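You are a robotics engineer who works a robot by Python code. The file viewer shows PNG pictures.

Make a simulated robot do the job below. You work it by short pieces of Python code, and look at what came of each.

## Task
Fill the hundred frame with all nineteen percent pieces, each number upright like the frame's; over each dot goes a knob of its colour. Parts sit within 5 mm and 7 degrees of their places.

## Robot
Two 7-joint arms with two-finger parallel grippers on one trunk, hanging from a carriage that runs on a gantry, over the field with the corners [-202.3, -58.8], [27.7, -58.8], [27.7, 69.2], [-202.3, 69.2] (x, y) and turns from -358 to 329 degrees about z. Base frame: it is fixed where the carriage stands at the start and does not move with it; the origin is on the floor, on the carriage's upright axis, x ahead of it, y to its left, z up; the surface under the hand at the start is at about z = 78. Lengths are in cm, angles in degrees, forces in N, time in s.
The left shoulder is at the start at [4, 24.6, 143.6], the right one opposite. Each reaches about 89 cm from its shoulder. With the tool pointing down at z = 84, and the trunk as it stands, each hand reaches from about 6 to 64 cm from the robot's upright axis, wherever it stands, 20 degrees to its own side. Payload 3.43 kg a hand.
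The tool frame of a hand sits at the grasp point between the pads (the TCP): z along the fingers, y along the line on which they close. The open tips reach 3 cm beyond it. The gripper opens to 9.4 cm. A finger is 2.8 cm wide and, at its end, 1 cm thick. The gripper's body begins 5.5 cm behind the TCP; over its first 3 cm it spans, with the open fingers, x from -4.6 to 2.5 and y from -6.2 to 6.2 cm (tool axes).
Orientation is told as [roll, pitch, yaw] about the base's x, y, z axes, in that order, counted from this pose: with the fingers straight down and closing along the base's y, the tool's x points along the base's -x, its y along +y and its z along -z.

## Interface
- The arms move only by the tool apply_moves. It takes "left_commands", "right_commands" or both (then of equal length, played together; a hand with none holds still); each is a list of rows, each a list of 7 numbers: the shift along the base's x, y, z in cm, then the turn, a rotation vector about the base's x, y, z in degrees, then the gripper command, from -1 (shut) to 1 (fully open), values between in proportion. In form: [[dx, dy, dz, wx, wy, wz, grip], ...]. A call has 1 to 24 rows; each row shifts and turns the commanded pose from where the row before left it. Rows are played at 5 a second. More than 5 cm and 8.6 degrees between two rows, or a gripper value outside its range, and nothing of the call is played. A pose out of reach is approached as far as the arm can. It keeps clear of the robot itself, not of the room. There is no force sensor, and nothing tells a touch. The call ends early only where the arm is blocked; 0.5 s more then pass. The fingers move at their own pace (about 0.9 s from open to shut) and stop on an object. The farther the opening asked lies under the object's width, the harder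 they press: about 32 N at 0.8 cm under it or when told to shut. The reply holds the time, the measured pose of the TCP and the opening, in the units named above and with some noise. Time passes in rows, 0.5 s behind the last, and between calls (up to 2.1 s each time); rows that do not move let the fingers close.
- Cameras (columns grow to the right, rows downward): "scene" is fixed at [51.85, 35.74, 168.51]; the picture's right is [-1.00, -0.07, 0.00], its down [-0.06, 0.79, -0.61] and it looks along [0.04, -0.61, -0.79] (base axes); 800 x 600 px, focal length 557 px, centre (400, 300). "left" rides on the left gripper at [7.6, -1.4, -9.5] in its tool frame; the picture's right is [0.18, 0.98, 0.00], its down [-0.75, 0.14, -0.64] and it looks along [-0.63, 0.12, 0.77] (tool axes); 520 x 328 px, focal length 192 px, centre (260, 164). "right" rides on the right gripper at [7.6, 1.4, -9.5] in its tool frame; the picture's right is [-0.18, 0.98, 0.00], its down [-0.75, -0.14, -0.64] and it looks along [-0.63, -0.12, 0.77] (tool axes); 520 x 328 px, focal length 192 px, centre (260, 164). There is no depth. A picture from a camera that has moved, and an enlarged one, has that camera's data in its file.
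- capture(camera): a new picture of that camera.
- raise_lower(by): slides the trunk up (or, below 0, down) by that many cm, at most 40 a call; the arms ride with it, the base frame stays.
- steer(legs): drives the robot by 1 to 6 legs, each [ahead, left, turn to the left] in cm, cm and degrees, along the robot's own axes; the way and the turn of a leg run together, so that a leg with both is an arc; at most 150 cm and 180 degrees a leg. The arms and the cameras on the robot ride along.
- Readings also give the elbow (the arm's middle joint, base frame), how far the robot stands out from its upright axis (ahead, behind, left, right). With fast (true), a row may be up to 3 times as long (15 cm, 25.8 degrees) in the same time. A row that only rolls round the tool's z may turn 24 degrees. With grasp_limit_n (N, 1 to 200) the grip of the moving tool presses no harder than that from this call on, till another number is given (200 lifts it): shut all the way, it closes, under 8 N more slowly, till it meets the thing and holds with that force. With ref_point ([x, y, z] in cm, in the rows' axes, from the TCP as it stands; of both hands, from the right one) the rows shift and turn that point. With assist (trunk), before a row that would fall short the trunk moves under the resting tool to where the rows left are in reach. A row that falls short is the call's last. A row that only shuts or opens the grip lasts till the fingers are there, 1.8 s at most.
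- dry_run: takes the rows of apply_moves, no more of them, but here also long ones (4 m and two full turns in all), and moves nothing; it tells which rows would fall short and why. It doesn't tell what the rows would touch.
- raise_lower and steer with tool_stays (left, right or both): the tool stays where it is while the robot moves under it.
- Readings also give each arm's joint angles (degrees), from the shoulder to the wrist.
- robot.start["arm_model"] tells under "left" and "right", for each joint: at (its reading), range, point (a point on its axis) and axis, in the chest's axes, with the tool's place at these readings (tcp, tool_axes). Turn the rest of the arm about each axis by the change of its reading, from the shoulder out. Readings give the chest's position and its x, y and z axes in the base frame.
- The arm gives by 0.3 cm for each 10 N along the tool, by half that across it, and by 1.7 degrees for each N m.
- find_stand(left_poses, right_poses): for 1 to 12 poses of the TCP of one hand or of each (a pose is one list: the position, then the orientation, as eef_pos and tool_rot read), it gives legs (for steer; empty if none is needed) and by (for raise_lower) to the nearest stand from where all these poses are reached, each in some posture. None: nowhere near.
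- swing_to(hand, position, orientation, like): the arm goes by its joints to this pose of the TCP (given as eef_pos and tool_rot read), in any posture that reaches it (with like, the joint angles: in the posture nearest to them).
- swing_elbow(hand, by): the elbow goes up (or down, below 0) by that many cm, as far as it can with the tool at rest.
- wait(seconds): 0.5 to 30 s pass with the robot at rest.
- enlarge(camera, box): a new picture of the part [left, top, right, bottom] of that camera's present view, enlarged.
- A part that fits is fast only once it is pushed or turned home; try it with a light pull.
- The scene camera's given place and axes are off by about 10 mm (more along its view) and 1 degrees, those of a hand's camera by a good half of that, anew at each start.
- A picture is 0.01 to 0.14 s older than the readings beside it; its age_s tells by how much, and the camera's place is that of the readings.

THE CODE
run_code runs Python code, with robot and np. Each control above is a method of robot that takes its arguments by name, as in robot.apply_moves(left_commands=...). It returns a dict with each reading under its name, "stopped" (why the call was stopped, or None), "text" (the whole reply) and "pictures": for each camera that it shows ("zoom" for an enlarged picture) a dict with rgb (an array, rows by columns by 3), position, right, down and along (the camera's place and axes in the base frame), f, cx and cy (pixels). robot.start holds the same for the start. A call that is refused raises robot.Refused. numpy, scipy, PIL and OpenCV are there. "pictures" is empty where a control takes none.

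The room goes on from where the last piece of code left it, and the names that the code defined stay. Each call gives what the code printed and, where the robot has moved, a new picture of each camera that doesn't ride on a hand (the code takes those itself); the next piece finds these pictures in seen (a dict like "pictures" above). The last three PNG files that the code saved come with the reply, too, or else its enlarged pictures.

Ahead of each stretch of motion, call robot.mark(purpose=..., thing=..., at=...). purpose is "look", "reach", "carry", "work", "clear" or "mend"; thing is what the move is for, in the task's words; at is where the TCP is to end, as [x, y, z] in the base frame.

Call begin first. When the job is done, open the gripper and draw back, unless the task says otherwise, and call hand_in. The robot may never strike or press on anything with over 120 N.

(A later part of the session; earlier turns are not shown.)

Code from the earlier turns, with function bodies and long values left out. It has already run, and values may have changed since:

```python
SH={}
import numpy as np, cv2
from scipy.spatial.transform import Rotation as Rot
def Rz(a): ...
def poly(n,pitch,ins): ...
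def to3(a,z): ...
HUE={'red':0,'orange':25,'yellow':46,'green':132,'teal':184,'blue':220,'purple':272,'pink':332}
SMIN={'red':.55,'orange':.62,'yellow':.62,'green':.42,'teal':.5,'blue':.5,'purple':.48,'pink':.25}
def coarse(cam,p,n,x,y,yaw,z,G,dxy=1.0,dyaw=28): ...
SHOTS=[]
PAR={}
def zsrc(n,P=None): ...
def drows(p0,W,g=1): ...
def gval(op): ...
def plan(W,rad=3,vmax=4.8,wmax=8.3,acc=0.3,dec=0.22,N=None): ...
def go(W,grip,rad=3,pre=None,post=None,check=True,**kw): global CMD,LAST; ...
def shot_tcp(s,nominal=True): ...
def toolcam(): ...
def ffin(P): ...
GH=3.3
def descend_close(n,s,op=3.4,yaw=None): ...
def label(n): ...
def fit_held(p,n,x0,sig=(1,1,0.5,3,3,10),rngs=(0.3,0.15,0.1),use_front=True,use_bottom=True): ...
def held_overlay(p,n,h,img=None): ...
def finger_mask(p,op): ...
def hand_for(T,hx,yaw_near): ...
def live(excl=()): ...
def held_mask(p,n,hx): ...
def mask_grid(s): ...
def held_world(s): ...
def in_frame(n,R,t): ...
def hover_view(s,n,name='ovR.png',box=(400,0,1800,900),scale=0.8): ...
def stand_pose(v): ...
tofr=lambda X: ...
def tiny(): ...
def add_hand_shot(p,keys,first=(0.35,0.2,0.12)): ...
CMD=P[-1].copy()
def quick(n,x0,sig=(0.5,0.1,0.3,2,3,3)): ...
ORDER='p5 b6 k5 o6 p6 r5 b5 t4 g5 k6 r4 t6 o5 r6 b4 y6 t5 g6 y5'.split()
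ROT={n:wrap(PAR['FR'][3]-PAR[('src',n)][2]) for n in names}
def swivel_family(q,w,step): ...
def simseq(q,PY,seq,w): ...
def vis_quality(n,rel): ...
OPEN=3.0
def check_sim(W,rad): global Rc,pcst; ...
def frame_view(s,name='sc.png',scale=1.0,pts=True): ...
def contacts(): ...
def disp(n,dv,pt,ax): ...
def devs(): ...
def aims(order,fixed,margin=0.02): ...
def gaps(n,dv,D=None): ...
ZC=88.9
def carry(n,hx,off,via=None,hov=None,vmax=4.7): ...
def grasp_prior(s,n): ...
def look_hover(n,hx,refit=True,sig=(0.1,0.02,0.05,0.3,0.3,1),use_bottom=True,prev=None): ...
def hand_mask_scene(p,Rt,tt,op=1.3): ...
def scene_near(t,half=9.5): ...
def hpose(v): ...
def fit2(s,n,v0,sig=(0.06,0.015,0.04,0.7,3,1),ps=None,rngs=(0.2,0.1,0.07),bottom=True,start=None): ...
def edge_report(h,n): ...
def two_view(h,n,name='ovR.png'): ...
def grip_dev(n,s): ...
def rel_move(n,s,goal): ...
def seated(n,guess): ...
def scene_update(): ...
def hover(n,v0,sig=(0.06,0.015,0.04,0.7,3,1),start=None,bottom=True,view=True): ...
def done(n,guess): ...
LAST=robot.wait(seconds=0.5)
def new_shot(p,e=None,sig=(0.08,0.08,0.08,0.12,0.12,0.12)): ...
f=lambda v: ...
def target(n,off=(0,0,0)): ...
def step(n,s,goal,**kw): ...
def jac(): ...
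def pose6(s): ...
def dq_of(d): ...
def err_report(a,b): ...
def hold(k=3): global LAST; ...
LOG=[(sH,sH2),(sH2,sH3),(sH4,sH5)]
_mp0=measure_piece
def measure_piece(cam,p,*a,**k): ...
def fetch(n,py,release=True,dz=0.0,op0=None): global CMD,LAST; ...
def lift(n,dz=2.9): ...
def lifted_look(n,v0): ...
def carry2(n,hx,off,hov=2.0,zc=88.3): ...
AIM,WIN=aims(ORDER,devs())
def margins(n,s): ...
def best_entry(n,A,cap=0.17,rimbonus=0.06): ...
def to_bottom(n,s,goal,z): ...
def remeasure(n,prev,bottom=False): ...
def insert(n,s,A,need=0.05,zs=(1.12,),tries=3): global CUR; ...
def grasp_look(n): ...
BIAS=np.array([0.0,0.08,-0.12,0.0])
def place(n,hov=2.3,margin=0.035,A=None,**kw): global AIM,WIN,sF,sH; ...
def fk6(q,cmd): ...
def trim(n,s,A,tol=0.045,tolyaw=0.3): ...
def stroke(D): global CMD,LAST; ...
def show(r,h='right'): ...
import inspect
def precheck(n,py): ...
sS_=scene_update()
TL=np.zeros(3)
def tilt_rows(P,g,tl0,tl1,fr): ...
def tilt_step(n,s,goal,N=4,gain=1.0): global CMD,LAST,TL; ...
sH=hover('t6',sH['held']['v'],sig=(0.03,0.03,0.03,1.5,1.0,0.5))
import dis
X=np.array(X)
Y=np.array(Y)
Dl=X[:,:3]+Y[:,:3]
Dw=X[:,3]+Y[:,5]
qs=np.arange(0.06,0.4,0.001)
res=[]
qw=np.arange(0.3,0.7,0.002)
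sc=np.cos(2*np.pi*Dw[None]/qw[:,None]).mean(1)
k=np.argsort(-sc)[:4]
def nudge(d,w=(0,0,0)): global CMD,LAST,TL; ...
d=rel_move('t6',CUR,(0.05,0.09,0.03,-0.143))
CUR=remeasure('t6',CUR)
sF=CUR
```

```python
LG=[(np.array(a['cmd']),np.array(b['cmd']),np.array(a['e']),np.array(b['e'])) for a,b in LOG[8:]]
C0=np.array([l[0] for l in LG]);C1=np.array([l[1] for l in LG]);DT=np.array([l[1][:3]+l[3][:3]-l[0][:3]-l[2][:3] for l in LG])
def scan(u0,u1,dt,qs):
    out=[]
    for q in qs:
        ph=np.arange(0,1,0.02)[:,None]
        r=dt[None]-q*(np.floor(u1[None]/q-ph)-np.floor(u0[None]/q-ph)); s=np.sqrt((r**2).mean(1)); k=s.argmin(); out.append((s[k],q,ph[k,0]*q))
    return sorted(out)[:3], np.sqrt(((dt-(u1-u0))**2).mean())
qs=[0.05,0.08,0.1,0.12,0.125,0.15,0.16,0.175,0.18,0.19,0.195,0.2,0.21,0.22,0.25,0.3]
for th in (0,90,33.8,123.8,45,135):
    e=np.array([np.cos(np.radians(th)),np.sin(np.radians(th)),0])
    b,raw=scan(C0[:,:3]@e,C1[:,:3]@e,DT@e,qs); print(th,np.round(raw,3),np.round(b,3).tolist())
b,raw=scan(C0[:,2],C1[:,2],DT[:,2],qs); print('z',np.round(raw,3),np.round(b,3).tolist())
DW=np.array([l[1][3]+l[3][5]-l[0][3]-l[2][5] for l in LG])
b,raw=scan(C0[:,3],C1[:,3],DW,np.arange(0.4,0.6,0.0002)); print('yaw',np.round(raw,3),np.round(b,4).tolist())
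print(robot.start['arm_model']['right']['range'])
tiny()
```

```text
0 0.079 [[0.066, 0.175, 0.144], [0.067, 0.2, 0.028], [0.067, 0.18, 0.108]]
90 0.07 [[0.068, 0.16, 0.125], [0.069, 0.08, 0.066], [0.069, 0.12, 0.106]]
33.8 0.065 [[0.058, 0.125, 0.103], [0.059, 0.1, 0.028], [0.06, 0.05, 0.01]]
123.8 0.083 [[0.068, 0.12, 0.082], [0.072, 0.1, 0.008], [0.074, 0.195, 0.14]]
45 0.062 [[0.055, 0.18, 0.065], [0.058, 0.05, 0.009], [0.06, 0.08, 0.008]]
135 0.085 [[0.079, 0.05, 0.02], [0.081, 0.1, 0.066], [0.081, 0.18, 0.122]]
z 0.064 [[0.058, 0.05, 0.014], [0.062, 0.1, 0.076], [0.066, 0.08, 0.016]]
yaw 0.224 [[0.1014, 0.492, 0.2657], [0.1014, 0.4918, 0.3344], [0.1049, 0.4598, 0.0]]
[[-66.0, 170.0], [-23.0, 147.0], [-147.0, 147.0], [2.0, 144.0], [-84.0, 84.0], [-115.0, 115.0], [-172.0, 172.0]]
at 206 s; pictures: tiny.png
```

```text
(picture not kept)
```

```python
done('t6',sF['bdev'])
base=ORDER[:12]; D=devs(); print({k:np.round(v,3).tolist() for k,v in D.items()})
for rest in (['o5','r6','b4','y6','t5','g6','y5'],['o5','g6','y6','b4','r6','t5','y5'],['o5','g6','b4','y6','t5','r6','y5'],['o5','g6','y6','r6','b4','t5','y5']):
    A_,W_=aims(base+rest,D,0.035)
    print(rest,{k:[None if w is None else float(w) for w in v] for k,v in W_.items() if v!=[None,None]})
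    print({k:np.round(v[:2],3).tolist() for k,v in A_.items()})
for py in (110,120,130,240): precheck('o5',py)
for py in (115,120,295): precheck('g6',py)
```

```text
{'p5': [0.026, 0.062, 0.218], 'b6': [0.024, 0.064, -0.021], 'k5': [0.075, 0.131, -0.027], 'o6': [0.073, 0.064, -0.091], 'p6': [0.044, 0.109, 0.086], 'r5': [0.093, 0.043, -0.012], 'b5': [0.082, 0.099, 0.157], 't4': [0.043, 0.173, 0.079], 'g5': [-0.053, 0.166, 0.224], 'k6': [-0.022, 0.226, 0.035], 'r4': [0.054, 0.091, 0.234], 't6': [0.068, 0.163, 0.1]}
['o5', 'r6', 'b4', 'y6', 't5', 'g6', 'y5'] {'o5': [0.15, None], 'r6': [0.12, None], 'y6': [None, 0.16], 't5': [0.13, 0.16], 'g6': [0.13, 0.16], 'y5': [0.13, 0.23]}
{'o5': [0.031, 0.108], 'r6': [0.04, 0.15], 'b4': [0.028, 0.005], 'y6': [0.028, 0.105], 't5': [0.04, 0.05], 'g6': [0.073, 0.15], 'y5': [0.024, 0.122]}
['o5', 'g6', 'y6', 'b4', 'r6', 't5', 'y5'] {'o5': [0.15, None], 'g6': [None, 0.16], 'y6': [None, 0.16], 'b4': [None, 0.26], 'r6': [0.12, 0.16], 't5': [0.13, 0.16], 'y5': [0.13, 0.23]}
{'o5': [0.031, 0.108], 'g6': [0.069, 0.153], 'y6': [0.024, 0.108], 'b4': [0.024, 0.005], 'r6': [0.04, 0.153], 't5': [0.04, 0.05], 'y5': [0.024, 0.122]}
['o5', 'g6', 'b4', 'y6', 't5', 'r6', 'y5'] {'o5': [0.15, None], 'g6': [None, 0.16], 'b4': [None, 0.31], 'y6': [None, 0.16], 't5': [0.13, 0.16], 'r6': [0.12, 0.16], 'y5': [0.13, 0.23]}
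{'o5': [0.031, 0.108], 'g6': [0.069, 0.153], 'b4': [0.024, 0.005], 'y6': [0.024, 0.108], 't5': [0.04, 0.05], 'r6': [0.04, 0.153], 'y5': [0.024, 0.122]}
['o5', 'g6', 'y6', 'r6', 'b4', 't5', 'y5'] {'o5': [0.15, None], 'g6': [None, 0.16], 'y6': [None, 0.16], 'r6': [0.12, 0.16], 'b4': [None, 0.26], 't5': [0.13, 0.16], 'y5': [0.13, 0.23]}
{'o5': [0.031, 0.108], 'g6': [0.069, 0.153], 'y6': [0.024, 0.108], 'r6': [0.04, 0.153], 'b4': [0.024, 0.005], 't5': [0.04, 0.05], 'y5': [0.024, 0.122]}
o5 pick 110 psi 24.8 shelf 12.4 q pick [  36.   75. -108.  106.  -21.  -27.   29.] q place [ 40.  27. -86.  90. -65. -43. 150.] err 0.02
o5 pick 120 psi 34.8 shelf 12.3 q pick [  38.   75. -110.  106.  -21.  -27.   19.] q place [ 41.  27. -88.  90. -64. -42. 140.] err 0.01
o5 pick 130 psi 44.8 shelf 12.1 q pick [  39.   75. -112.  106.  -20.  -27.    9.] q place [ 42.  27. -89.  90. -64. -41. 131.] err 0.02
o5 pick 240 psi 154.8 shelf 9.7 q pick [  56.   72. -132.  106.  -16.  -26.  -96.] q place [  51.   26. -103.   91.  -58.  -35.   28.] err 0.02
g6 pick 115 psi 39.5 shelf 14.4 q pick [  38.   62. -113.  112.  -24.  -43.   36.] q place [ 37.  38. -90. 101. -59. -46. 134.] err 0.02
g6 pick 120 psi 44.5 shelf 13.9 q pick [  39.   62. -114.  112.  -24.  -43.   32.] q place [ 37.  38. -91. 101. -59. -45. 129.] err 0.02
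g6 pick 295 psi 219.5 shelf 8.1 q pick [  62.   49. -146.  112.  -15.  -40. -128.] q place [  55.   33. -115.  102.  -50.  -37.  -33.] err 0.02
at 206 s; pictures: none, as the robot has not moved
```

```python
ORDER[12:]=['o5','g6','y6','b4','r6','t5','y5']
def fetch(n,py,release=True,dz=0.0,op0=None,via=None):
    global LAST,CMD,TL
    x=PAR[('src',n)]; tgt=np.array([x[0]+0.03,x[1]+0.03,zsrc(n)+GH+dz]); ZT=87.4
    W=[np.r_[CMD[:2],ZT,CMD[3]],np.r_[tgt[:2],ZT-0.4,py],np.r_[tgt,py]]; rad=[(2.2,6),(6,2.4)]
    d,o=check_sim(W,rad); print('shelf',round(d,1),'end q',np.round(o[-1,4:11]),'err',round(o[:,14].max(),1)); assert d>9.5
    P=plan([CMD]+W,rad,vmax=4.93,wmax=8.4,acc=0.45,dec=0.25); k=len(P)-1; op0=op0 or OPEN
    g=np.full(k,gval(OPEN)); g[:3]=gval(op0)
    fr=np.clip((np.arange(1,k+1)-2)/min(8,k-4),0,1)
    rows=tilt_rows(P,g,TL,np.zeros(3),fr); close=[[0,0,0,0,0,0,-1.]]; first=[[0,0,0,0,0,0,gval(op0)]]
    assert max(np.linalg.norm(r[3:6]) for r in rows)<8.6
    while len(rows)>24: first.append(rows.pop(0))
    dr=robot.dry_run(right_commands=drows(CMD,P[2::2].tolist()+[P[-1]],0))['text']
    if 'every row' not in dr: raise RuntimeError(dr)
    robot.mark(purpose='clear',thing=label(release),at=[float(CMD[0]),float(CMD[1]),ZT])
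    LAST=robot.apply_moves(right_commands=first); print('opened',LAST['right_opening'],len(first),len(rows))
    robot.mark(purpose='reach',thing=label(n),at=[float(v) for v in tgt])
    for c in ([rows+close] if len(rows)<24 else [rows,close]):
        LAST=robot.apply_moves(right_commands=c)
        if LAST['stopped']: show(LAST); raise RuntimeError(LAST['text'])
    CMD=P[-1].copy(); TL=np.zeros(3); print('cmd',np.round(CMD,2),LAST['right_tool_rot']); show(LAST)
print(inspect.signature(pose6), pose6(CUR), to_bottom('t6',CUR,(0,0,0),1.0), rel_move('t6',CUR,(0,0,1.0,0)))
fetch('o5',115,release='t6',dz=-0.08)
sS_=scene_update(); sG=grasp_look('o5')
frame_view(sS_,scale=0.6)
```

```text
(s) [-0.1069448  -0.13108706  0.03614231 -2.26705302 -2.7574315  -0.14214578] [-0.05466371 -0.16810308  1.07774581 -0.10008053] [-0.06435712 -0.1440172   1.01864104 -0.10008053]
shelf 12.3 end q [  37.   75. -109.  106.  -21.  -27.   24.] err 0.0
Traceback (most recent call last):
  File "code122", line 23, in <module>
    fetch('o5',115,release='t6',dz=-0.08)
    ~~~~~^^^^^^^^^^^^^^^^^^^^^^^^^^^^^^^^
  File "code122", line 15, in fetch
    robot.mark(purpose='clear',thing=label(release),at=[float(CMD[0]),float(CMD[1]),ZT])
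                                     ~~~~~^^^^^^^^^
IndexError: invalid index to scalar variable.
at 206 s; pictures: scene
```

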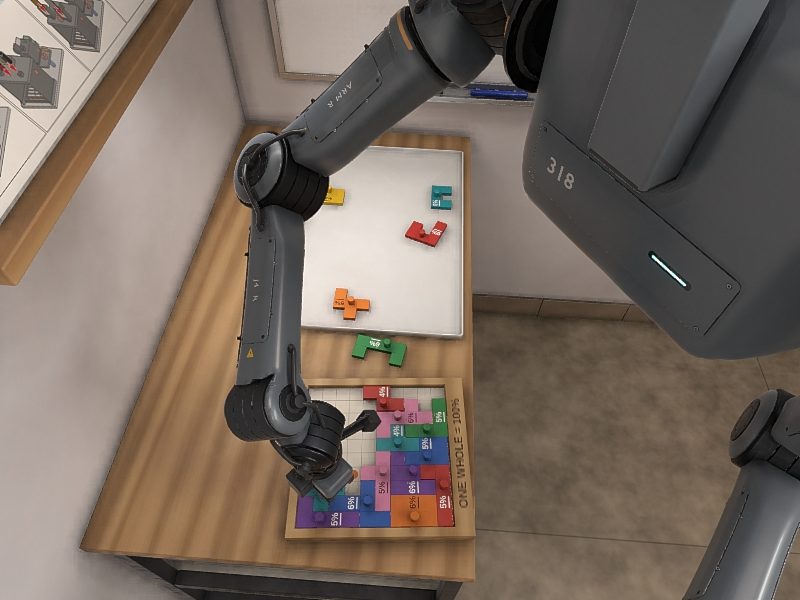

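```python
import types
mine=set('f D D2 A_ W_ dv v h z TL zp ax w E m X Y i a b d e Dl Dw qs res th u sc k qw LG C0 C1 DT raw DW base rest py scan nudge dis precheck tilt_rows tilt_step'.split())
def gl(co):
    s={ins.argval for ins in dis.get_instructions(co) if ins.opname=='LOAD_GLOBAL'}
    for c in co.co_consts:
        if isinstance(c,types.CodeType): s|=gl(c)
    return s
for nm,fn in list(globals().items()):
    if isinstance(fn,types.FunctionType) and fn.__globals__ is globals():
        c=gl(fn.__code__)&mine
        if c: print(nm,c)
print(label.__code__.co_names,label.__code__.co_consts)
```

```text
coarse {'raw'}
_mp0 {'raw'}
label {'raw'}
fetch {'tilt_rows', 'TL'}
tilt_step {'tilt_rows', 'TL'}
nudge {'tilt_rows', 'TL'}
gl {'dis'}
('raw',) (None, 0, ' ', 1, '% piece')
at 206 s; pictures: none, as the robot has not moved
```

```python
for fn in (label,coarse,_mp0):
    ins=list(dis.get_instructions(fn))
    for j,it in enumerate(ins):
        if it.opname=='LOAD_GLOBAL' and it.argval=='raw':
            print(fn.__name__,[(x.opname,x.argval) for x in ins[max(0,j-3):j+8]])
    for c in fn.__code__.co_consts:
        if isinstance(c,types.CodeType) and 'raw' in gl(c): print('inner',fn.__name__,c.co_name)
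print(HUE, SMIN, {k:v for k,v in list(SH.items())[:2]})
```

```text
label [('RESUME', 0), ('LOAD_GLOBAL', 'raw'), ('LOAD_FAST', 'n'), ('BINARY_SUBSCR', None), ('LOAD_CONST', 0), ('BINARY_SUBSCR', None), ('CONVERT_VALUE', <class 'str'>), ('FORMAT_SIMPLE', None), ('LOAD_CONST', ' ')]
coarse [('LOAD_GLOBAL', 'samp'), ('LOAD_FAST_LOAD_FAST', ('p', 'uv')), ('CALL', 2), ('LOAD_GLOBAL', 'raw'), ('LOAD_FAST', 'n'), ('BINARY_SUBSCR', None), ('LOAD_CONST', 0), ('BINARY_SUBSCR', None), ('CALL', 2), ('LOAD_ATTR', 'astype'), ('LOAD_GLOBAL', 'np')]
measure_piece [('UNPACK_SEQUENCE', 3), ('STORE_FAST_STORE_FAST', ('A', 'N')), ('STORE_FAST', 'D'), ('LOAD_GLOBAL', 'raw'), ('LOAD_FAST', 'n'), ('BINARY_SUBSCR', None), ('LOAD_CONST', 0), ('BINARY_SUBSCR', None), ('STORE_FAST', 'col'), ('LOAD_FAST', 'cam'), ('LOAD_CONST', 1)]
{'red': 0, 'orange': 25, 'yellow': 46, 'green': 132, 'teal': 184, 'blue': 220, 'purple': 272, 'pink': 332} {'red': 0.5, 'orange': 0.52, 'yellow': 0.52, 'green': 0.35, 'teal': 0.4, 'blue': 0.4, 'purple': 0.36, 'pink': 0.25} {'y5': [(-2, 0), (-1, 0), (0, -1), (0, 0), (1, 0)], 'b4': [(-1, 0), (0, 0), (0, 1), (1, 1)]}
at 206 s; pictures: none, as the robot has not moved
```

```python
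CN={'y':'yellow','b':'blue','o':'orange','k':'pink','g':'green','p':'purple','t':'teal','r':'red'}
raw={n_:(CN[n_[0]],int(n_[1])) for n_ in ORDER}
print(label('t6'),label('o5'))
fetch('o5',115,release='t6',dz=-0.08)
sS_=scene_update(); sG=grasp_look('o5')
frame_view(sS_,scale=0.6)
```

```text
teal 6% piece orange 5% piece
shelf 12.3 end q [  37.   75. -109.  106.  -21.  -27.   24.] err 0.0
opened 2.99 1 12
cmd [ 63.82 -30.42  82.63 115.  ] [-0.2, -0.2, 114.9]
t 211.8  pos [63.57, -30.87, 82.73] op 1.32 q [36, 76, -109, 106, -20, -27, 23] el [67, -47, 134]
frame moved [ 0.     0.     0.    -0.001] | p5(0.034,0.054,0.48) b6(0.027,0.061,0.17) k5(0.071,0.117,-0.15) o6(0.072,0.064,-0.09) p6(0.041,0.109,0.06) r5(0.091,0.043,-0.02) b5(0.082,0.098,0.15) t4(0.044,0.173,0.03) g5(-0.053,0.166,0.22) k6(-0.022,0.225,0.04) r4(0.054,0.091,0.24) t6(0.084,0.137,-0.06)
0 scene  grid:91/0.1 p5:24/0.4 b6:33/0.4 k5:38/0.5 o6:32/0.3 p6:35/0.4 r5:28/0.2 b5:22/0.1 t4:28/0.3 g5:23/0.0 k6:34/0.3 r4:27/0.2 t6:26/0.1
op 1.32 pred [  0.26  -0.45  -2.13 -25.03] held [  0.199  -0.012  -2.063  -0.022   0.118 -24.443] [0.02 0.01 0.03 0.27 0.2  0.17] 0.29 15 com [-0.2  -0.44]
at 212 s; pictures: scene, sc.png
```

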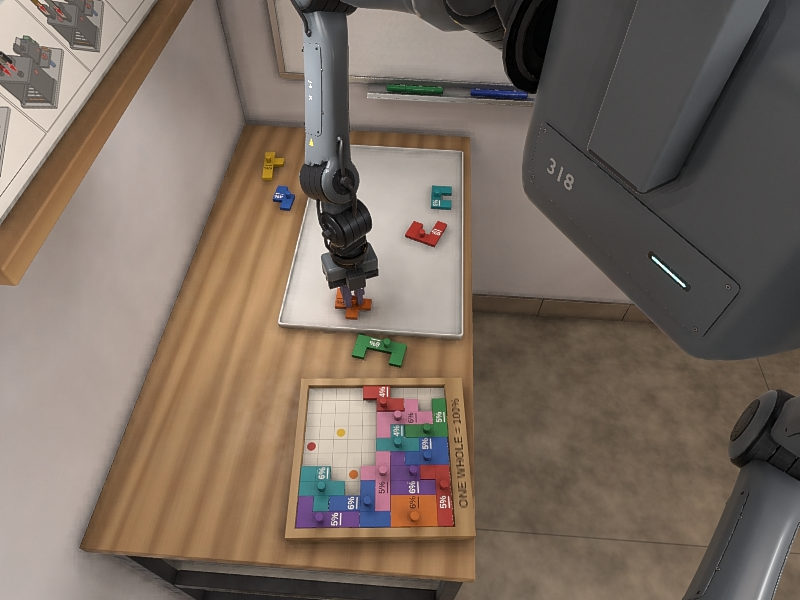

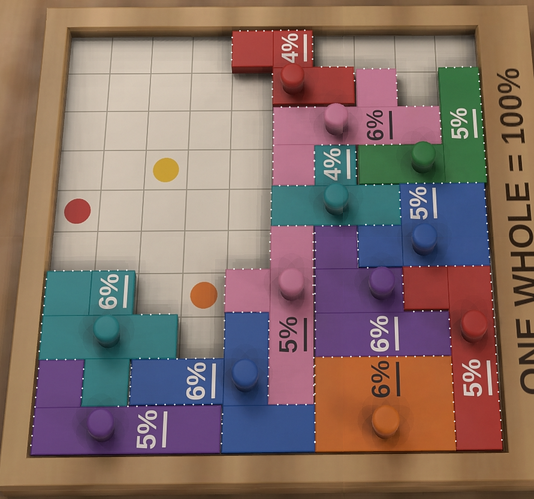

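```python
def e4(s): return pose6(s)[[0,1,2,5]]
def corr(ES):
    m0=np.array([-0.07,-0.14,0.11,-0.03]); w=1/np.array([0.06,0.07,0.07,0.08])**2; ac=m0*w
    for i,e in enumerate(ES):
        sg=np.array([0.09,0.09,0.08,0.15]) if i==0 else np.array([0.055,0.055,0.06,0.15])
        w=w+1/sg**2; ac=ac+e/sg**2
    m=ac/w; last=ES[-1]; return last-(m+np.array([.3,.3,.5,0])*(last-m))
def approach(n,s,E,z):
    global CUR
    d=np.array(to_bottom(n,s,E,z))+corr(ERR)
    if abs(d[2])>0.25: go([CMD+d],0,vmax=0.7,acc=0.6,dec=0.4)
    else: nudge(d)
    CUR=remeasure(n,s); ERR.append(e4(CUR)); print('   margins',np.round(margins(n,CUR),3)); return CUR
def enter(n,s,A):
    global CUR
    c=corr(ERR); d=np.array(rel_move(n,s,(A[0],A[1],0.03,A[2])))+c*[1,1,0.5,1]; h1=min(0.5,max(0.42,s['bz'][1]-0.996+0.22))
    stroke([np.array([0,0,-h1,0]),np.array([d[0],d[1],d[2]+h1,d[3]])])
    CUR=remeasure(n,s); ERR.append(e4(CUR))
    if CUR['bz'][1]>0.45: raise RuntimeError('hung up')
    return CUR
def insert2(n,s,A,need=0.035,zs=None,tries=2):
    E,m=best_entry(n,A); print('entry',np.round(E,3),np.round(m,3))
    if zs is None: zs=(1.1,) if min(m)>0.14 else (1.04,)
    for z in zs: s=approach(n,s,E,z)
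    for t in range(tries+1):
        mp,mr=margins(n,s)
        if mp>=need and mr>=-0.07: break
        if t==tries: raise RuntimeError('not lined up')
        s=approach(n,s,E,1.02)
    return enter(n,s,A)
def place(n,hov=2.0,margin=0.035,A=None,**kw):
    global sH,sF,AIM,WIN,ERR,CUR
    AIM,WIN=aims(ORDER,devs(),margin); A=AIM[n] if A is None else np.array(A); E,m=best_entry(n,A)
    print('aim',np.round(A,3),{k:[None if w is None else float(w) for w in v] for k,v in WIN.items() if v!=[None,None]})
    carry(n,sG['held']['x'],E,hov=hov)
    sH=hover(n,sG['held']['v'],sig=(0.08,0.02,0.06,1.2,3,1)); h=sH['held']; CUR=sH; ERR=[e4(sH)]
    assert h['res']<0.45 and abs(h['v'][4])<1.6 and abs(h['v'][3])<1.3,'check the fit'
    try: sF=insert2(n,sH,A,**kw)
    finally: two_view(CUR['held'],n)
place('o5',hov=2.3)
```

```text
aim [0.029 0.11  0.   ] {'o5': [0.17, None], 'g6': [None, 0.16], 'y6': [None, 0.16], 'b4': [None, 0.26], 'r6': [0.13, 0.16], 't5': [0.13, 0.16], 'y5': [0.13, 0.23]}
shelf 12.2 end q [ 43.  28. -88.  94. -68. -42. 151.] err 0.0
15 rows; cmd [59.1   3.87 85.81 29.14]
t 215.3  pos [59.15, 3.9, 85.89] op 1.31 q [44, 28, -90, 94, -68, -41, 152] el [69, -22, 121]
Traceback (most recent call last):
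  File "code126", line 40, in <module>
    place('o5',hov=2.3)
    ~~~~~^^^^^^^^^^^^^^
  File "code126", line 36, in place
    sH=hover(n,sG['held']['v'],sig=(0.08,0.02,0.06,1.2,3,1)); h=sH['held']; CUR=sH; ERR=[e4(sH)]
TypeError: corr() takes 1 positional argument but 3 were given
at 215 s; pictures: scene, 1725_zoom.png, 1726_zoom.png, 1727_zoom.png
```

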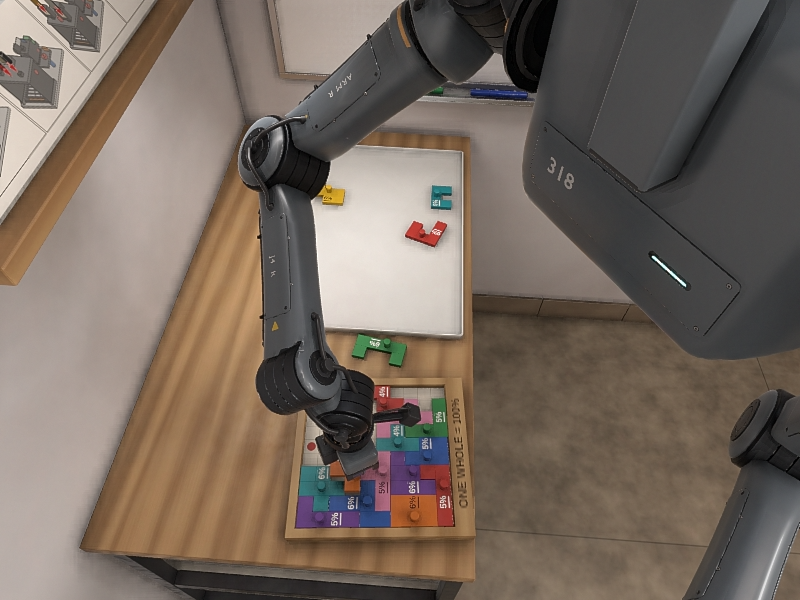

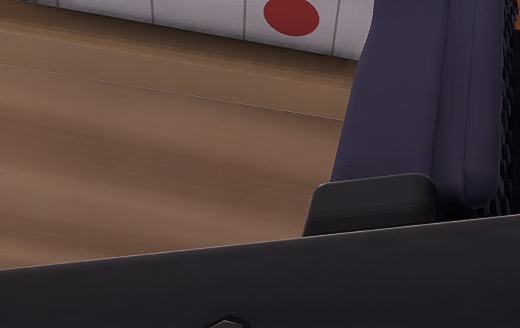

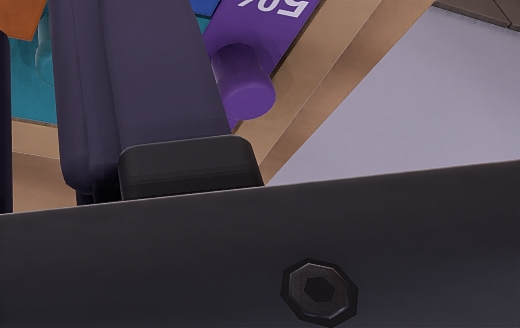

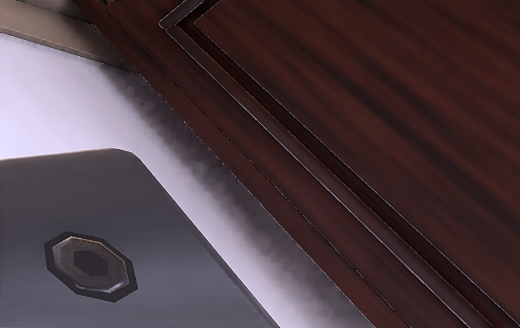

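```python
import gc,linecache
ecorr=corr
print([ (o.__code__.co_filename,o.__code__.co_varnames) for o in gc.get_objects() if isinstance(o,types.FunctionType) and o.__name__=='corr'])
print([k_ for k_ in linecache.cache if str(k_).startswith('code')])
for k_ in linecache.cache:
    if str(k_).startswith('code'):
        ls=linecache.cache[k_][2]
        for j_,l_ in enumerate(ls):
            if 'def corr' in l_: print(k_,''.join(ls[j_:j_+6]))
mine2=set('corr e4 approach enter insert2 ERR gl CN mine nm fn c ins j it n_'.split())
def allcodes(co):
    yield co
    for c_ in co.co_consts:
        if isinstance(c_,types.CodeType): yield from allcodes(c_)
for nm,fn in list(globals().items()):
    if isinstance(fn,types.FunctionType) and fn.__globals__ is globals():
        c=gl(fn.__code__)&mine2
        if c:
            print(nm,c,fn.__code__.co_filename)
            if 'corr' in c and nm not in('approach','enter'):
                for co in allcodes(fn.__code__):
                    ins=list(dis.get_instructions(co))
                    for j,it in enumerate(ins):
                        if it.opname=='LOAD_GLOBAL' and it.argval=='corr':
                            print('    ',' '.join(f'{x.opname[:9]}:{x.argrepr}' for x in ins[j:j+22]))
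tiny()
```

```text
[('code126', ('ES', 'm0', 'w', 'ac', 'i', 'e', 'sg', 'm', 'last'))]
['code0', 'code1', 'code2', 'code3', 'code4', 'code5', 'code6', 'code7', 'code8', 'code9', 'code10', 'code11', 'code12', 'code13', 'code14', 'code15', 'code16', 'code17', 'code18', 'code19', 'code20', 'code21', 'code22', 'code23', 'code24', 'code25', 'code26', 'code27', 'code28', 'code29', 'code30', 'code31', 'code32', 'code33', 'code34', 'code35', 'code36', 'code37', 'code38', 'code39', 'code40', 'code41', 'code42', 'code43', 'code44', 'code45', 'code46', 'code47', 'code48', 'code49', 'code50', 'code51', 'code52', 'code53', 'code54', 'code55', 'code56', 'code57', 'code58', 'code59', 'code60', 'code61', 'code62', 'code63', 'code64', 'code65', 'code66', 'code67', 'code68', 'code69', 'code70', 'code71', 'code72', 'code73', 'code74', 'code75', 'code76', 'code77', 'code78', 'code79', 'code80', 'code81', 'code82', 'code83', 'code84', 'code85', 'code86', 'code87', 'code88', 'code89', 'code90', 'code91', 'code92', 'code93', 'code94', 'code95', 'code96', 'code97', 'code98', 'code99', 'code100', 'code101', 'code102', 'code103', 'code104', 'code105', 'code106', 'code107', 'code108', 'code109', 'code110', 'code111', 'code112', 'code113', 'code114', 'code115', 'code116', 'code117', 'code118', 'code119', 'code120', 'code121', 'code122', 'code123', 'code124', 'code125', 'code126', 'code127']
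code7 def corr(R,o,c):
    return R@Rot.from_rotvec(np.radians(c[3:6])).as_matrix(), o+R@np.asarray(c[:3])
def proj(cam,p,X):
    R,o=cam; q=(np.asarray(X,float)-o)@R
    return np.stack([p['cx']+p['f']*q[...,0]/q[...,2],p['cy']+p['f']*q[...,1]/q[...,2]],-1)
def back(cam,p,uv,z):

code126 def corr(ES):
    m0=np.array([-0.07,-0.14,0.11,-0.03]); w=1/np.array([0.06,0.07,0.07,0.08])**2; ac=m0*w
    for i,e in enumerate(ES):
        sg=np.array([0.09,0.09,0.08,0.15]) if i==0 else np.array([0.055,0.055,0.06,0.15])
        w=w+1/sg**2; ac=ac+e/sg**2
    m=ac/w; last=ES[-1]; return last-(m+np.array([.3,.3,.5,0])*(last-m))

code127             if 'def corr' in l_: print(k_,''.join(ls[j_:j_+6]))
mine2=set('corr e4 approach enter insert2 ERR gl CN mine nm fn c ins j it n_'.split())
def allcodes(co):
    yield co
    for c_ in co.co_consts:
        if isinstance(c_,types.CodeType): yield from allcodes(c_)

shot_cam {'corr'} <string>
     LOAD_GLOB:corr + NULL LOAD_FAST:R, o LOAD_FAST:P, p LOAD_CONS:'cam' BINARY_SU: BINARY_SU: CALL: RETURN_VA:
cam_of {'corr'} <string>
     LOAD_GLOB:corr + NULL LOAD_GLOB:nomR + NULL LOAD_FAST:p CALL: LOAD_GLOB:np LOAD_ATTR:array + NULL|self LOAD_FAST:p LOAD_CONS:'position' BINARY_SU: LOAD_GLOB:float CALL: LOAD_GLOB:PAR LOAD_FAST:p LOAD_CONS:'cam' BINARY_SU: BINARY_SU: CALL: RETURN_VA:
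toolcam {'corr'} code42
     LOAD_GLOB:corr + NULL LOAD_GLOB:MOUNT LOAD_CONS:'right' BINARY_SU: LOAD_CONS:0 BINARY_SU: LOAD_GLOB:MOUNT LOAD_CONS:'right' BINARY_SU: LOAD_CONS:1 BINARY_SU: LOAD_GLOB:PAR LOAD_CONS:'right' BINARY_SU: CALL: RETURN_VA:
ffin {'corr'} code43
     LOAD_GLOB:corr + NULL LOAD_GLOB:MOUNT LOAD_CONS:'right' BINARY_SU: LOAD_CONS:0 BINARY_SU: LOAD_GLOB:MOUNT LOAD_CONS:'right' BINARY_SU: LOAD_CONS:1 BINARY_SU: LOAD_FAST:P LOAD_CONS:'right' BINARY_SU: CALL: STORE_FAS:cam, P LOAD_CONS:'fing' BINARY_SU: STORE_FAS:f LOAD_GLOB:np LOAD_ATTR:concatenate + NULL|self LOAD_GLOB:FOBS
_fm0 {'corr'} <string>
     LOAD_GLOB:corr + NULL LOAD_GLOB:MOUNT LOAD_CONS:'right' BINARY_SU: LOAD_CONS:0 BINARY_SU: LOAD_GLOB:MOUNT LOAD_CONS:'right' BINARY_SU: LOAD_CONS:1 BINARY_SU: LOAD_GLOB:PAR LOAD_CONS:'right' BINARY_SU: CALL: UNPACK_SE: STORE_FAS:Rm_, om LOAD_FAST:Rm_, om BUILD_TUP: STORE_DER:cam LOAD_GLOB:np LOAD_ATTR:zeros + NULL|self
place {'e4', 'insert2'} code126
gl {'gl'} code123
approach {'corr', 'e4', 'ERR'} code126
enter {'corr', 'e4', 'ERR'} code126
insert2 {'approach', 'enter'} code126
at 215 s; pictures: tiny.png
```

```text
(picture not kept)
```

```python
def corr(R,o,c):
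    return R@Rot.from_rotvec(np.radians(c[3:6])).as_matrix(), o+R@np.asarray(c[:3])
def src_of(name):
    out=None
    for k_ in linecache.cache:
        if str(k_).startswith('code'):
            ls=linecache.cache[k_][2]
            for j_,l_ in enumerate(ls):
                if l_.startswith(f'def {name}('):
                    e_=j_+1
                    while e_<len(ls) and (ls[e_].startswith(' ') or not ls[e_].strip()): e_+=1
                    out=f'# {k_}\n'+''.join(ls[j_:e_])
    return out
for nm in ('new_shot','hover','remeasure','carry','scene_update','margins','best_entry','to_bottom','go','done','fit2','check_sim','frame_view'): print(src_of(nm))
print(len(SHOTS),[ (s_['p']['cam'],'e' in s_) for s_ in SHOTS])
```

```text
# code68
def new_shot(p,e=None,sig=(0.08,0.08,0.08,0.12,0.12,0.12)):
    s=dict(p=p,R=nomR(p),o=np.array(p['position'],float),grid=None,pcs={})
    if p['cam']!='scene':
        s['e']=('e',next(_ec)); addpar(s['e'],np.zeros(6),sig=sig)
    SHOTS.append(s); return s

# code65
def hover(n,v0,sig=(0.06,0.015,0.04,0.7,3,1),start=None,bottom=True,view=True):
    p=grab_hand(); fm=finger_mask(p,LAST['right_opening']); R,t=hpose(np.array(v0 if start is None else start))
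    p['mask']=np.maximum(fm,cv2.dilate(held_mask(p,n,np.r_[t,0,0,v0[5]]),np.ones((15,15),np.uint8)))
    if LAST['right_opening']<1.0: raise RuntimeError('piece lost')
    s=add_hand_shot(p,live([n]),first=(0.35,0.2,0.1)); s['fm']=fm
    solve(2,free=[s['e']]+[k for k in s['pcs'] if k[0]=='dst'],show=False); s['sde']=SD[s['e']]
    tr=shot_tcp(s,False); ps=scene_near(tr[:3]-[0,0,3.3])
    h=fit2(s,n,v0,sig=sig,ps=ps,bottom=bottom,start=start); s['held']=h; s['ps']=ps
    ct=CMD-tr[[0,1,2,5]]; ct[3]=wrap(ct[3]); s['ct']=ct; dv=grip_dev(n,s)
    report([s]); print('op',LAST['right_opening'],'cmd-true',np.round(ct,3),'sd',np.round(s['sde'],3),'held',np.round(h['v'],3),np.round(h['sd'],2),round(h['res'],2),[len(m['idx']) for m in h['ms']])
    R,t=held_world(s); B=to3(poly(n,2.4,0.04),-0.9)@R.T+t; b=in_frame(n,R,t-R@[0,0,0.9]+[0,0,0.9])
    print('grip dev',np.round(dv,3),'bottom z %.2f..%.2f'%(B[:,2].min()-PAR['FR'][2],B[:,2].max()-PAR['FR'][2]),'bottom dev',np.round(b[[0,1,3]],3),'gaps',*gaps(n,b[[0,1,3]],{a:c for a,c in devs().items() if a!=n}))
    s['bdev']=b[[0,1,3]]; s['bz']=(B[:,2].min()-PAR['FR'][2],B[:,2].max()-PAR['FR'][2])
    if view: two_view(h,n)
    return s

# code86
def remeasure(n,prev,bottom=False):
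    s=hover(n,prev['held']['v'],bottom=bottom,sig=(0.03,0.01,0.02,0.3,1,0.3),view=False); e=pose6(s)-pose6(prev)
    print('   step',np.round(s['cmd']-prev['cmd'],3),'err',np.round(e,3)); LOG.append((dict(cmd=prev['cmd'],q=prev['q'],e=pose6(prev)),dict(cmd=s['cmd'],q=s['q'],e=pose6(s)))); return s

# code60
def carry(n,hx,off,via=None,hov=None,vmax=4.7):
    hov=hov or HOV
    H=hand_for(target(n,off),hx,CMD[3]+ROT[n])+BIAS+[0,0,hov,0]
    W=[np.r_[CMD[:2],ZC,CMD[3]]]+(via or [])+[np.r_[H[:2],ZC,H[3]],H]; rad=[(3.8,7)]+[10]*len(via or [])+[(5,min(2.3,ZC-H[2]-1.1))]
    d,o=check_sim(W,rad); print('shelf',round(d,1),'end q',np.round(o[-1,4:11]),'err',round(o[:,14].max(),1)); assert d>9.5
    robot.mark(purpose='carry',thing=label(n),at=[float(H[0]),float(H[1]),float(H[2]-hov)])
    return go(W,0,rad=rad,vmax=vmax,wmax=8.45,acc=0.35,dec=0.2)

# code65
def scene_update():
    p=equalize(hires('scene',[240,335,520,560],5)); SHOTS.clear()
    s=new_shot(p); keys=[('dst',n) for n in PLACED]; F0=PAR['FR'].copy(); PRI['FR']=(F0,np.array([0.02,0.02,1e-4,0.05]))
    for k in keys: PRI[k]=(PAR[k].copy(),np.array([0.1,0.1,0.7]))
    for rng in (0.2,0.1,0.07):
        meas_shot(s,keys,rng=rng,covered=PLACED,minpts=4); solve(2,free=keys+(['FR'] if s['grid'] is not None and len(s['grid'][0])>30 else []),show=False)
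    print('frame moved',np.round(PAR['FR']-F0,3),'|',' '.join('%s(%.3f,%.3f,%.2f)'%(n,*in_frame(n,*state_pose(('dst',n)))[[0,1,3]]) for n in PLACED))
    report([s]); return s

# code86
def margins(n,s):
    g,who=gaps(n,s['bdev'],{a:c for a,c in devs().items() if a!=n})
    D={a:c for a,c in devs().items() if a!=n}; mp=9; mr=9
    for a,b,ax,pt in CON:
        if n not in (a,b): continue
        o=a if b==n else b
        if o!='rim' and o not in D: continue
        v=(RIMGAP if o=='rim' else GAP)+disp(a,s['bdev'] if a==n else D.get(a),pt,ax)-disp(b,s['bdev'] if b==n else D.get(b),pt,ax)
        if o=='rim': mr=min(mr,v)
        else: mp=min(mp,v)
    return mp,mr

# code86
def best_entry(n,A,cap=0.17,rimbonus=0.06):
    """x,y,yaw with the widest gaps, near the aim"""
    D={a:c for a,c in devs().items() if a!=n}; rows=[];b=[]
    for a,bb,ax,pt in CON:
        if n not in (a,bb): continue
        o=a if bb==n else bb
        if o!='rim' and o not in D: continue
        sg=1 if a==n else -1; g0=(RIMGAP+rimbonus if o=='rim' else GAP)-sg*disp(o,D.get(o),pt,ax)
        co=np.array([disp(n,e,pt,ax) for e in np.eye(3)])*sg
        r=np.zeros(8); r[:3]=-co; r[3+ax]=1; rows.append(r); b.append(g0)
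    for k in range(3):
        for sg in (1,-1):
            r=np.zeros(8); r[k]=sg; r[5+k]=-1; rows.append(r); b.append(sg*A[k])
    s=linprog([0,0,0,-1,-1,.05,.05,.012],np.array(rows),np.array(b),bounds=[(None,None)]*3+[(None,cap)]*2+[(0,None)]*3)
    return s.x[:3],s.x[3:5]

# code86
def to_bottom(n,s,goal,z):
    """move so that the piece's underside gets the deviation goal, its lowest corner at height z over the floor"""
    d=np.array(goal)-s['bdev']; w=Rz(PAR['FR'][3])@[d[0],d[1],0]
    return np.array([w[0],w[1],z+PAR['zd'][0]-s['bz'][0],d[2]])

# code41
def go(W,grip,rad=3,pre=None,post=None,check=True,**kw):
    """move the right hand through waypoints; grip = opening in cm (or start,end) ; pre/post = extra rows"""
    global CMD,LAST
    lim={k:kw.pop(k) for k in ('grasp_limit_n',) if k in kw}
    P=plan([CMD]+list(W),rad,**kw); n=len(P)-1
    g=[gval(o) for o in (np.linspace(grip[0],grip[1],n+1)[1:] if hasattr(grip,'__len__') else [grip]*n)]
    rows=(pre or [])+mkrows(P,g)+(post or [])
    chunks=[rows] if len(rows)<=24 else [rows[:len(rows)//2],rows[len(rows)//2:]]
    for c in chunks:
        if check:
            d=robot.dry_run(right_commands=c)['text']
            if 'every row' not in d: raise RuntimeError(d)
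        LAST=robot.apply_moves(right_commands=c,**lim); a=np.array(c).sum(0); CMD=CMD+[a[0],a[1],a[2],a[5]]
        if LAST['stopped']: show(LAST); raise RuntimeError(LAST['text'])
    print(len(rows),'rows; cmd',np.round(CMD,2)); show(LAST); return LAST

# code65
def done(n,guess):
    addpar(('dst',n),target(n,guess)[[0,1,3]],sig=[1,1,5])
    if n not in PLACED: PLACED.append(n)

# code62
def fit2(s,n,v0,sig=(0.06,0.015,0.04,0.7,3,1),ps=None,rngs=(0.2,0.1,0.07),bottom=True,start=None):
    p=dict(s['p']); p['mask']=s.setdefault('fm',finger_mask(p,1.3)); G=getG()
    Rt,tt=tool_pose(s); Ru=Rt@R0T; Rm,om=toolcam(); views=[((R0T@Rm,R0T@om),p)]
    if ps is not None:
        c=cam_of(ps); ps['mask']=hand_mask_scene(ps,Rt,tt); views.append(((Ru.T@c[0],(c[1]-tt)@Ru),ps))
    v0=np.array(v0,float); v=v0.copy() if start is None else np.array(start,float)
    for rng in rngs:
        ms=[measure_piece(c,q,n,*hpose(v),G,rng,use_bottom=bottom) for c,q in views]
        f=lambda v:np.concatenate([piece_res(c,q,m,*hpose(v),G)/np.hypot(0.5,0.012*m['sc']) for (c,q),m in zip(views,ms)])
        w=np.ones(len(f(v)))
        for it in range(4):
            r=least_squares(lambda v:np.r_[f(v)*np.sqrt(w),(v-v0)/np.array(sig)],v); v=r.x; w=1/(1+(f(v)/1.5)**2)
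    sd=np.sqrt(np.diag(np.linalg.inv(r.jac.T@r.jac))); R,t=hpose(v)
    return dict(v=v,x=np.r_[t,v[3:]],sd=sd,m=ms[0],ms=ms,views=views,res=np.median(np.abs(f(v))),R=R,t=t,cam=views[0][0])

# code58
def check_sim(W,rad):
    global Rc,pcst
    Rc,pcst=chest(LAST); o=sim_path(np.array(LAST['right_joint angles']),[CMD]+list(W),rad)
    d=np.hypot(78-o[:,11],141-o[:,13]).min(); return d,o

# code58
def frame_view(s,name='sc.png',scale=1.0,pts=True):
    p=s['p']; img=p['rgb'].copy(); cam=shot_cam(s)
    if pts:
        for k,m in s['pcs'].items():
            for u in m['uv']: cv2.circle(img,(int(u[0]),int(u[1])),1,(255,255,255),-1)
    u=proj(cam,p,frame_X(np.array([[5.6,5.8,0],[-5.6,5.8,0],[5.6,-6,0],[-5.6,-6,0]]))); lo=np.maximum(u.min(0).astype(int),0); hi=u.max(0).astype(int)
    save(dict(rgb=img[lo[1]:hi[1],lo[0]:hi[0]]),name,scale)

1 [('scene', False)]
at 215 s; pictures: none, as the robot has not moved
```

```python
def approach(n,s,E,z):
    global CUR
    d=np.array(to_bottom(n,s,E,z))+ecorr(ERR)
    if abs(d[2])>0.25: go([CMD+d],0,vmax=0.7,acc=0.6,dec=0.4)
    else: nudge(d)
    CUR=remeasure(n,s); ERR.append(e4(CUR)); print('   margins',np.round(margins(n,CUR),3)); return CUR
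def enter(n,s,A):
    global CUR
    c=ecorr(ERR); d=np.array(rel_move(n,s,(A[0],A[1],0.03,A[2])))+c*[1,1,0.5,1]; h1=min(0.55,max(0.42,s['bz'][1]-0.996+0.22))
    stroke([np.array([0,0,-h1,0]),np.array([d[0],d[1],d[2]+h1,d[3]])])
    CUR=remeasure(n,s); ERR.append(e4(CUR))
    if CUR['bz'][1]>0.45: raise RuntimeError('hung up')
    return CUR
def settle(n,A=None,**kw):
    global sH,sF,ERR,CUR
    A=AIM[n] if A is None else np.array(A)
    sH=hover(n,sG['held']['v'],sig=(0.08,0.02,0.06,1.2,3,1)); h=sH['held']; CUR=sH; ERR=[e4(sH)]
    assert h['res']<0.45 and abs(h['v'][4])<1.6 and abs(h['v'][3])<1.3,'check the fit'
    try: sF=insert2(n,sH,A,**kw)
    finally: two_view(CUR['held'],n)
settle('o5')
```

```text
1 right [ 0.03  0.01 -0.09 -0.01  0.   -0.04] grid:72/0.1 p5:12/0.6 b6:24/0.1 k5:26/0.1 o6:14/0.2 p6:22/0.4 t4:12/0.1 k6:12/0.1 r4:13/0.2
op 1.31 cmd-true [ 0.116 -0.068 -0.06  -0.033] sd [0.004 0.005 0.004 0.029 0.032 0.015] held [  0.222  -0.024  -2.072   0.188   0.28  -24.413] [0.01 0.01 0.01 0.26 0.54 0.09] 0.21 [21, 13]
grip dev [ 0.004  0.128  2.231 -0.001 -0.018  0.242] bottom z 2.31..2.34 bottom dev [-0.005  0.127 -0.001] gaps [0.165 0.003 0.015 9.   ] ['t6', 'k5', 'b6', '']
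entry [ 0.077 -0.029 -0.063] [0.085 0.17 ]
4 rows; cmd [59.17  3.81 84.62 29.13]
t 216.3  pos [59.23, 3.68, 84.77] op 1.31 q [43, 28, -90, 92, -65, -41, 150] el [69, -22, 121]
2 right [ 0.11 -0.11  0.02 -0.09 -0.01 -0.03] grid:72/0.1 p5:12/0.4 b6:24/0.1 k5:21/0.1 o6:14/0.1 p6:22/0.3 t4:11/0.1 k6:12/0.1 r4:12/0.2
op 1.31 cmd-true [ 0.012  0.164 -0.165 -0.085] sd [0.003 0.004 0.003 0.024 0.027 0.013] held [  0.22   -0.023  -2.071   0.277   0.491 -24.417] [0.01 0.01 0.01 0.19 0.53 0.12] 0.32 [19, 5]
grip dev [ 0.154 -0.176  1.15   0.034 -0.02   0.449] bottom z 1.21..1.27 bottom dev [ 0.138 -0.176  0.034] gaps [0.022 0.144 0.319 9.   ] ['t6', 'k5', 'b6', '']
   step [ 0.071 -0.058 -1.187 -0.013] err [ 0.104 -0.232  0.105  0.005 -0.023  0.051]
   margins [0.022 9.   ]
t 216.7  pos [59.1, 3.69, 84.81] op 1.31 q [43, 28, -90, 92, -65, -41, 149] el [69, -22, 121]
3 right [ 0.19 -0.07 -0.13 -0.07 -0.09 -0.06] grid:72/0.1 p5:12/0.3 b6:20/0.0 k5:20/0.1 o6:14/0.1 p6:22/0.2 t4:11/0.1 k6:12/0.0 r4:13/0.2
op 1.31 cmd-true [ 0.074  0.183 -0.128 -0.116] sd [0.003 0.004 0.003 0.023 0.026 0.012] held [  0.226  -0.028  -2.073   0.313   0.436 -24.451] [0.01 0.01 0.01 0.19 0.53 0.12] 0.35 [19, 5]
grip dev [ 0.06  -0.081  1.034  0.017  0.051  0.435] bottom z 1.10..1.15 bottom dev [ 0.045 -0.079  0.017] gaps [0.115 0.051 0.222 9.   ] ['t6', 'k5', 'b6', '']
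   step [-0.046  0.106 -0.078 -0.015] err [-0.061 -0.019 -0.037  0.015  0.023  0.031]
   margins [0.051 9.   ]
t 217.5  pos [59.13, 3.82, 83.62] op 1.31 q [43, 27, -91, 90, -63, -41, 148] el [69, -22, 120]
4 right [ 0.01 -0.06 -0.15  0.01  0.04  0.04] grid:76/0.2 p5:12/0.1 b6:20/0.4 k5:19/1.2 o6:14/0.2 p6:22/1.1 t4:12/0.2 k6:12/0.4
op 1.31 cmd-true [ 0.119  0.166 -0.105  0.019] sd [0.003 0.003 0.003 0.022 0.026 0.012] held [  0.227  -0.02   -2.06    0.367   1.005 -24.404] [0.02 0.01 0.01 0.19 0.54 0.12] 0.26 [19, 5]
grip dev [-0.032  0.105  0.021  0.006 -0.153  1.004] bottom z 0.05..0.19 bottom dev [-0.068  0.1    0.006] gaps [ 0.228 -0.055  0.042  9.   ] ['t6', 'k5', 'b6', '']
   step [-0.058  0.155 -1.003  0.079] err [-0.046  0.018 -0.023 -0.022  0.027 -0.135]
at 218 s; pictures: scene, ovR.png
```

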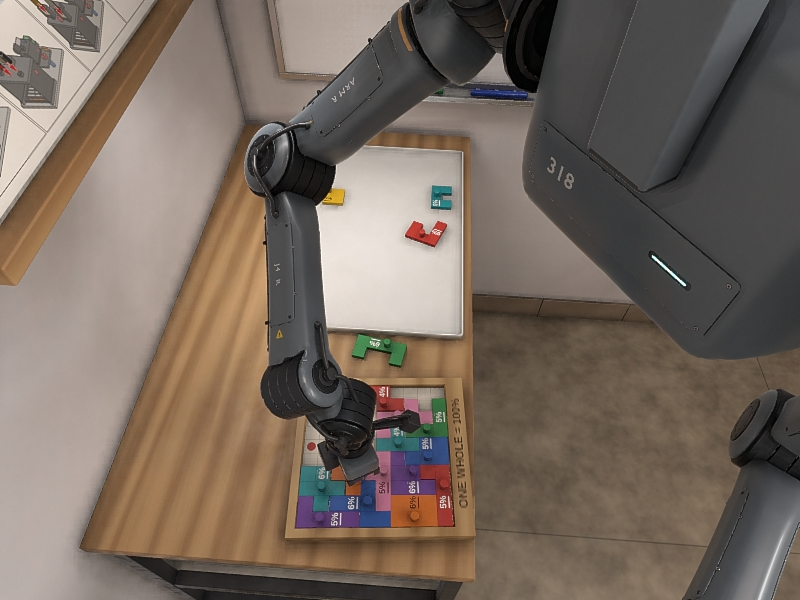

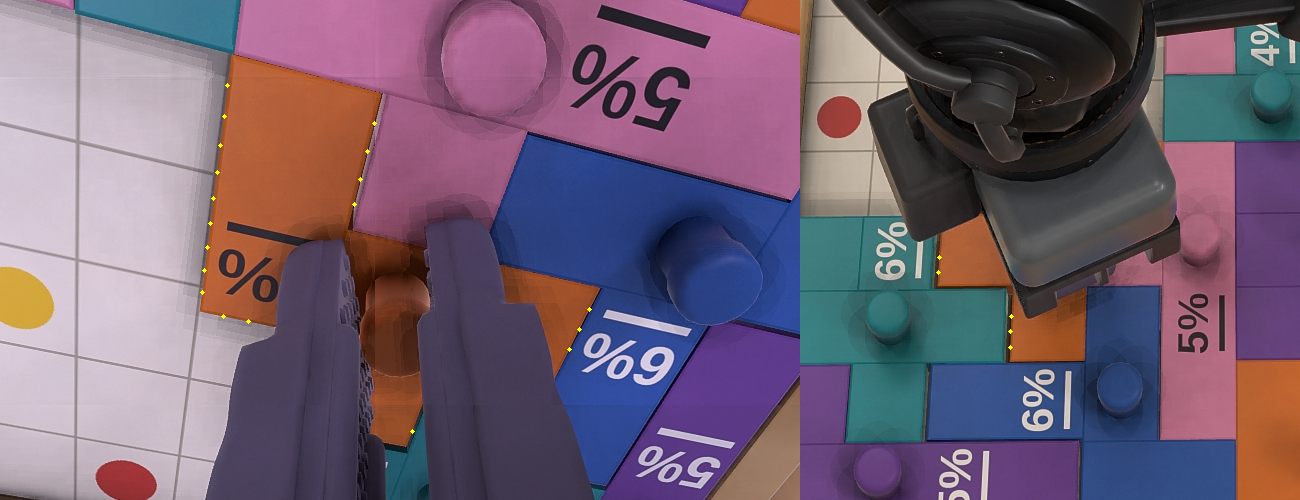

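```python
done('o5',sF['bdev']+[0.02,0,0])
fetch('g6',114,release='o5',dz=0.0)
sS_=scene_update(); sG=grasp_look('g6')
frame_view(sS_,scale=0.6)
def sweep(n,hx,off=(0,0,0),hov=2.3):
    H=hand_for(target(n,off),hx,CMD[3]+ROT[n])+BIAS+[0,0,hov,0]
    W=[np.r_[CMD[:2],ZC,CMD[3]],np.r_[H[:2],ZC,H[3]],H]; rad=[(3.8,7),(5,min(2.3,ZC-H[2]-1.1))]
    P=plan([CMD]+W,rad,vmax=4.7,wmax=8.45,acc=0.35,dec=0.2)
    for p_ in P:
        B=to3(poly(n,2.4,0.04),-0.9)@Rz(p_[3]+hx[5]).T+p_[:3]+Rz(p_[3])@hx[:3]
        print(np.round(p_,1),'x',np.round([B[:,0].min(),B[:,0].max()],1),'y',np.round([B[:,1].min(),B[:,1].max()],1),'z',round(B[:,2].min(),1))
print(ZC,BIAS); sweep('g6',sG['held']['x'])
```

```text
shelf 13.4 end q [  43.   60. -119.  112.  -23.  -42.   40.] err 0.0
opened 3.03 1 14
cmd [ 55.91 -21.33  82.21 114.  ] [-0.2, -0.3, 114.0]
t 223.1  pos [55.96, -21.37, 82.51] op 1.28 q [42, 61, -118, 112, -22, -42, 39] el [69, -41, 129]
frame moved [ 0.  0.  0. -0.] | p5(0.044,0.068,0.06) b6(-0.006,0.069,0.01) k5(-0.004,0.128,0.03) o6(0.053,0.064,-0.05) p6(0.060,0.109,0.15) r5(0.091,0.043,-0.02) b5(0.050,0.101,0.09) t4(0.020,0.170,0.21) g5(-0.054,0.165,0.22) k6(-0.022,0.226,0.05) r4(0.053,0.091,0.25) t6(0.083,0.129,0.04) o5(-0.042,0.121,0.20)
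0 scene  grid:76/0.1 p5:24/0.1 b6:33/0.2 k5:43/0.4 o6:32/0.4 p6:35/0.3 r5:28/0.2 b5:22/0.1 t4:27/0.5 g5:23/0.0 k6:34/0.3 r4:28/0.2 t6:26/0.3 o5:25/0.1
op 1.28 pred [  0.     0.05  -2.37 -33.73] held [  0.022  -0.015  -2.307   0.022   0.229 -33.737] [0.02 0.01 0.01 0.16 0.18 0.17] 0.11 18 com [-0.   -1.44]
88.9 [ 0.    0.08 -0.12  0.  ]
[ 55.9 -21.3  82.2 114. ] x [52.2 62.4] y [-23.5 -17.2] z 77.9
[ 55.9 -21.3  83.2 114. ] x [52.2 62.4] y [-23.5 -17.2] z 78.8
[ 55.9 -21.3  85.7 113.8] x [52.2 62.4] y [-23.4 -17.1] z 81.3
[ 56.1 -19.7  87.9 107. ] x [52.3 62.8] y [-22.5 -15.2] z 83.5
[ 56.2 -17.7  88.6  98.7] x [52.5 63.1] y [-21.2 -12.9] z 84.2
[ 56.4 -15.7  88.9  90.5] x [52.8 63.3] y [-20.  -10.8] z 84.5
[ 56.5 -13.8  88.9  82.2] x [53.1 63.4] y [-18.6  -8.7] z 84.5
[ 56.7 -11.8  88.9  73.9] x [53.5 63.3] y [-17.1  -6.8] z 84.5
[56.9 -9.9 88.9 65.7] x [54.  63.1] y [-15.5  -4.9] z 84.5
[57.  -7.9 88.9 57.4] x [54.5 62.7] y [-13.8  -3.2] z 84.5
[57.2 -6.1 88.8 49.9] x [55.1 62.3] y [-12.2  -1.7] z 84.4
[57.3 -4.7 88.5 44.1] x [55.5 61.9] y [-10.8  -0.6] z 84.1
[57.4 -3.7 87.9 39.8] x [55.9 61.6] y [-9.8  0.2] z 83.6
[57.4 -3.4 86.6 38.5] x [56.  61.5] y [-9.4  0.4] z 82.3
[57.4 -3.4 86.1 38.5] x [56.  61.5] y [-9.4  0.4] z 81.7
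at 223 s; pictures: scene, sc.png
```

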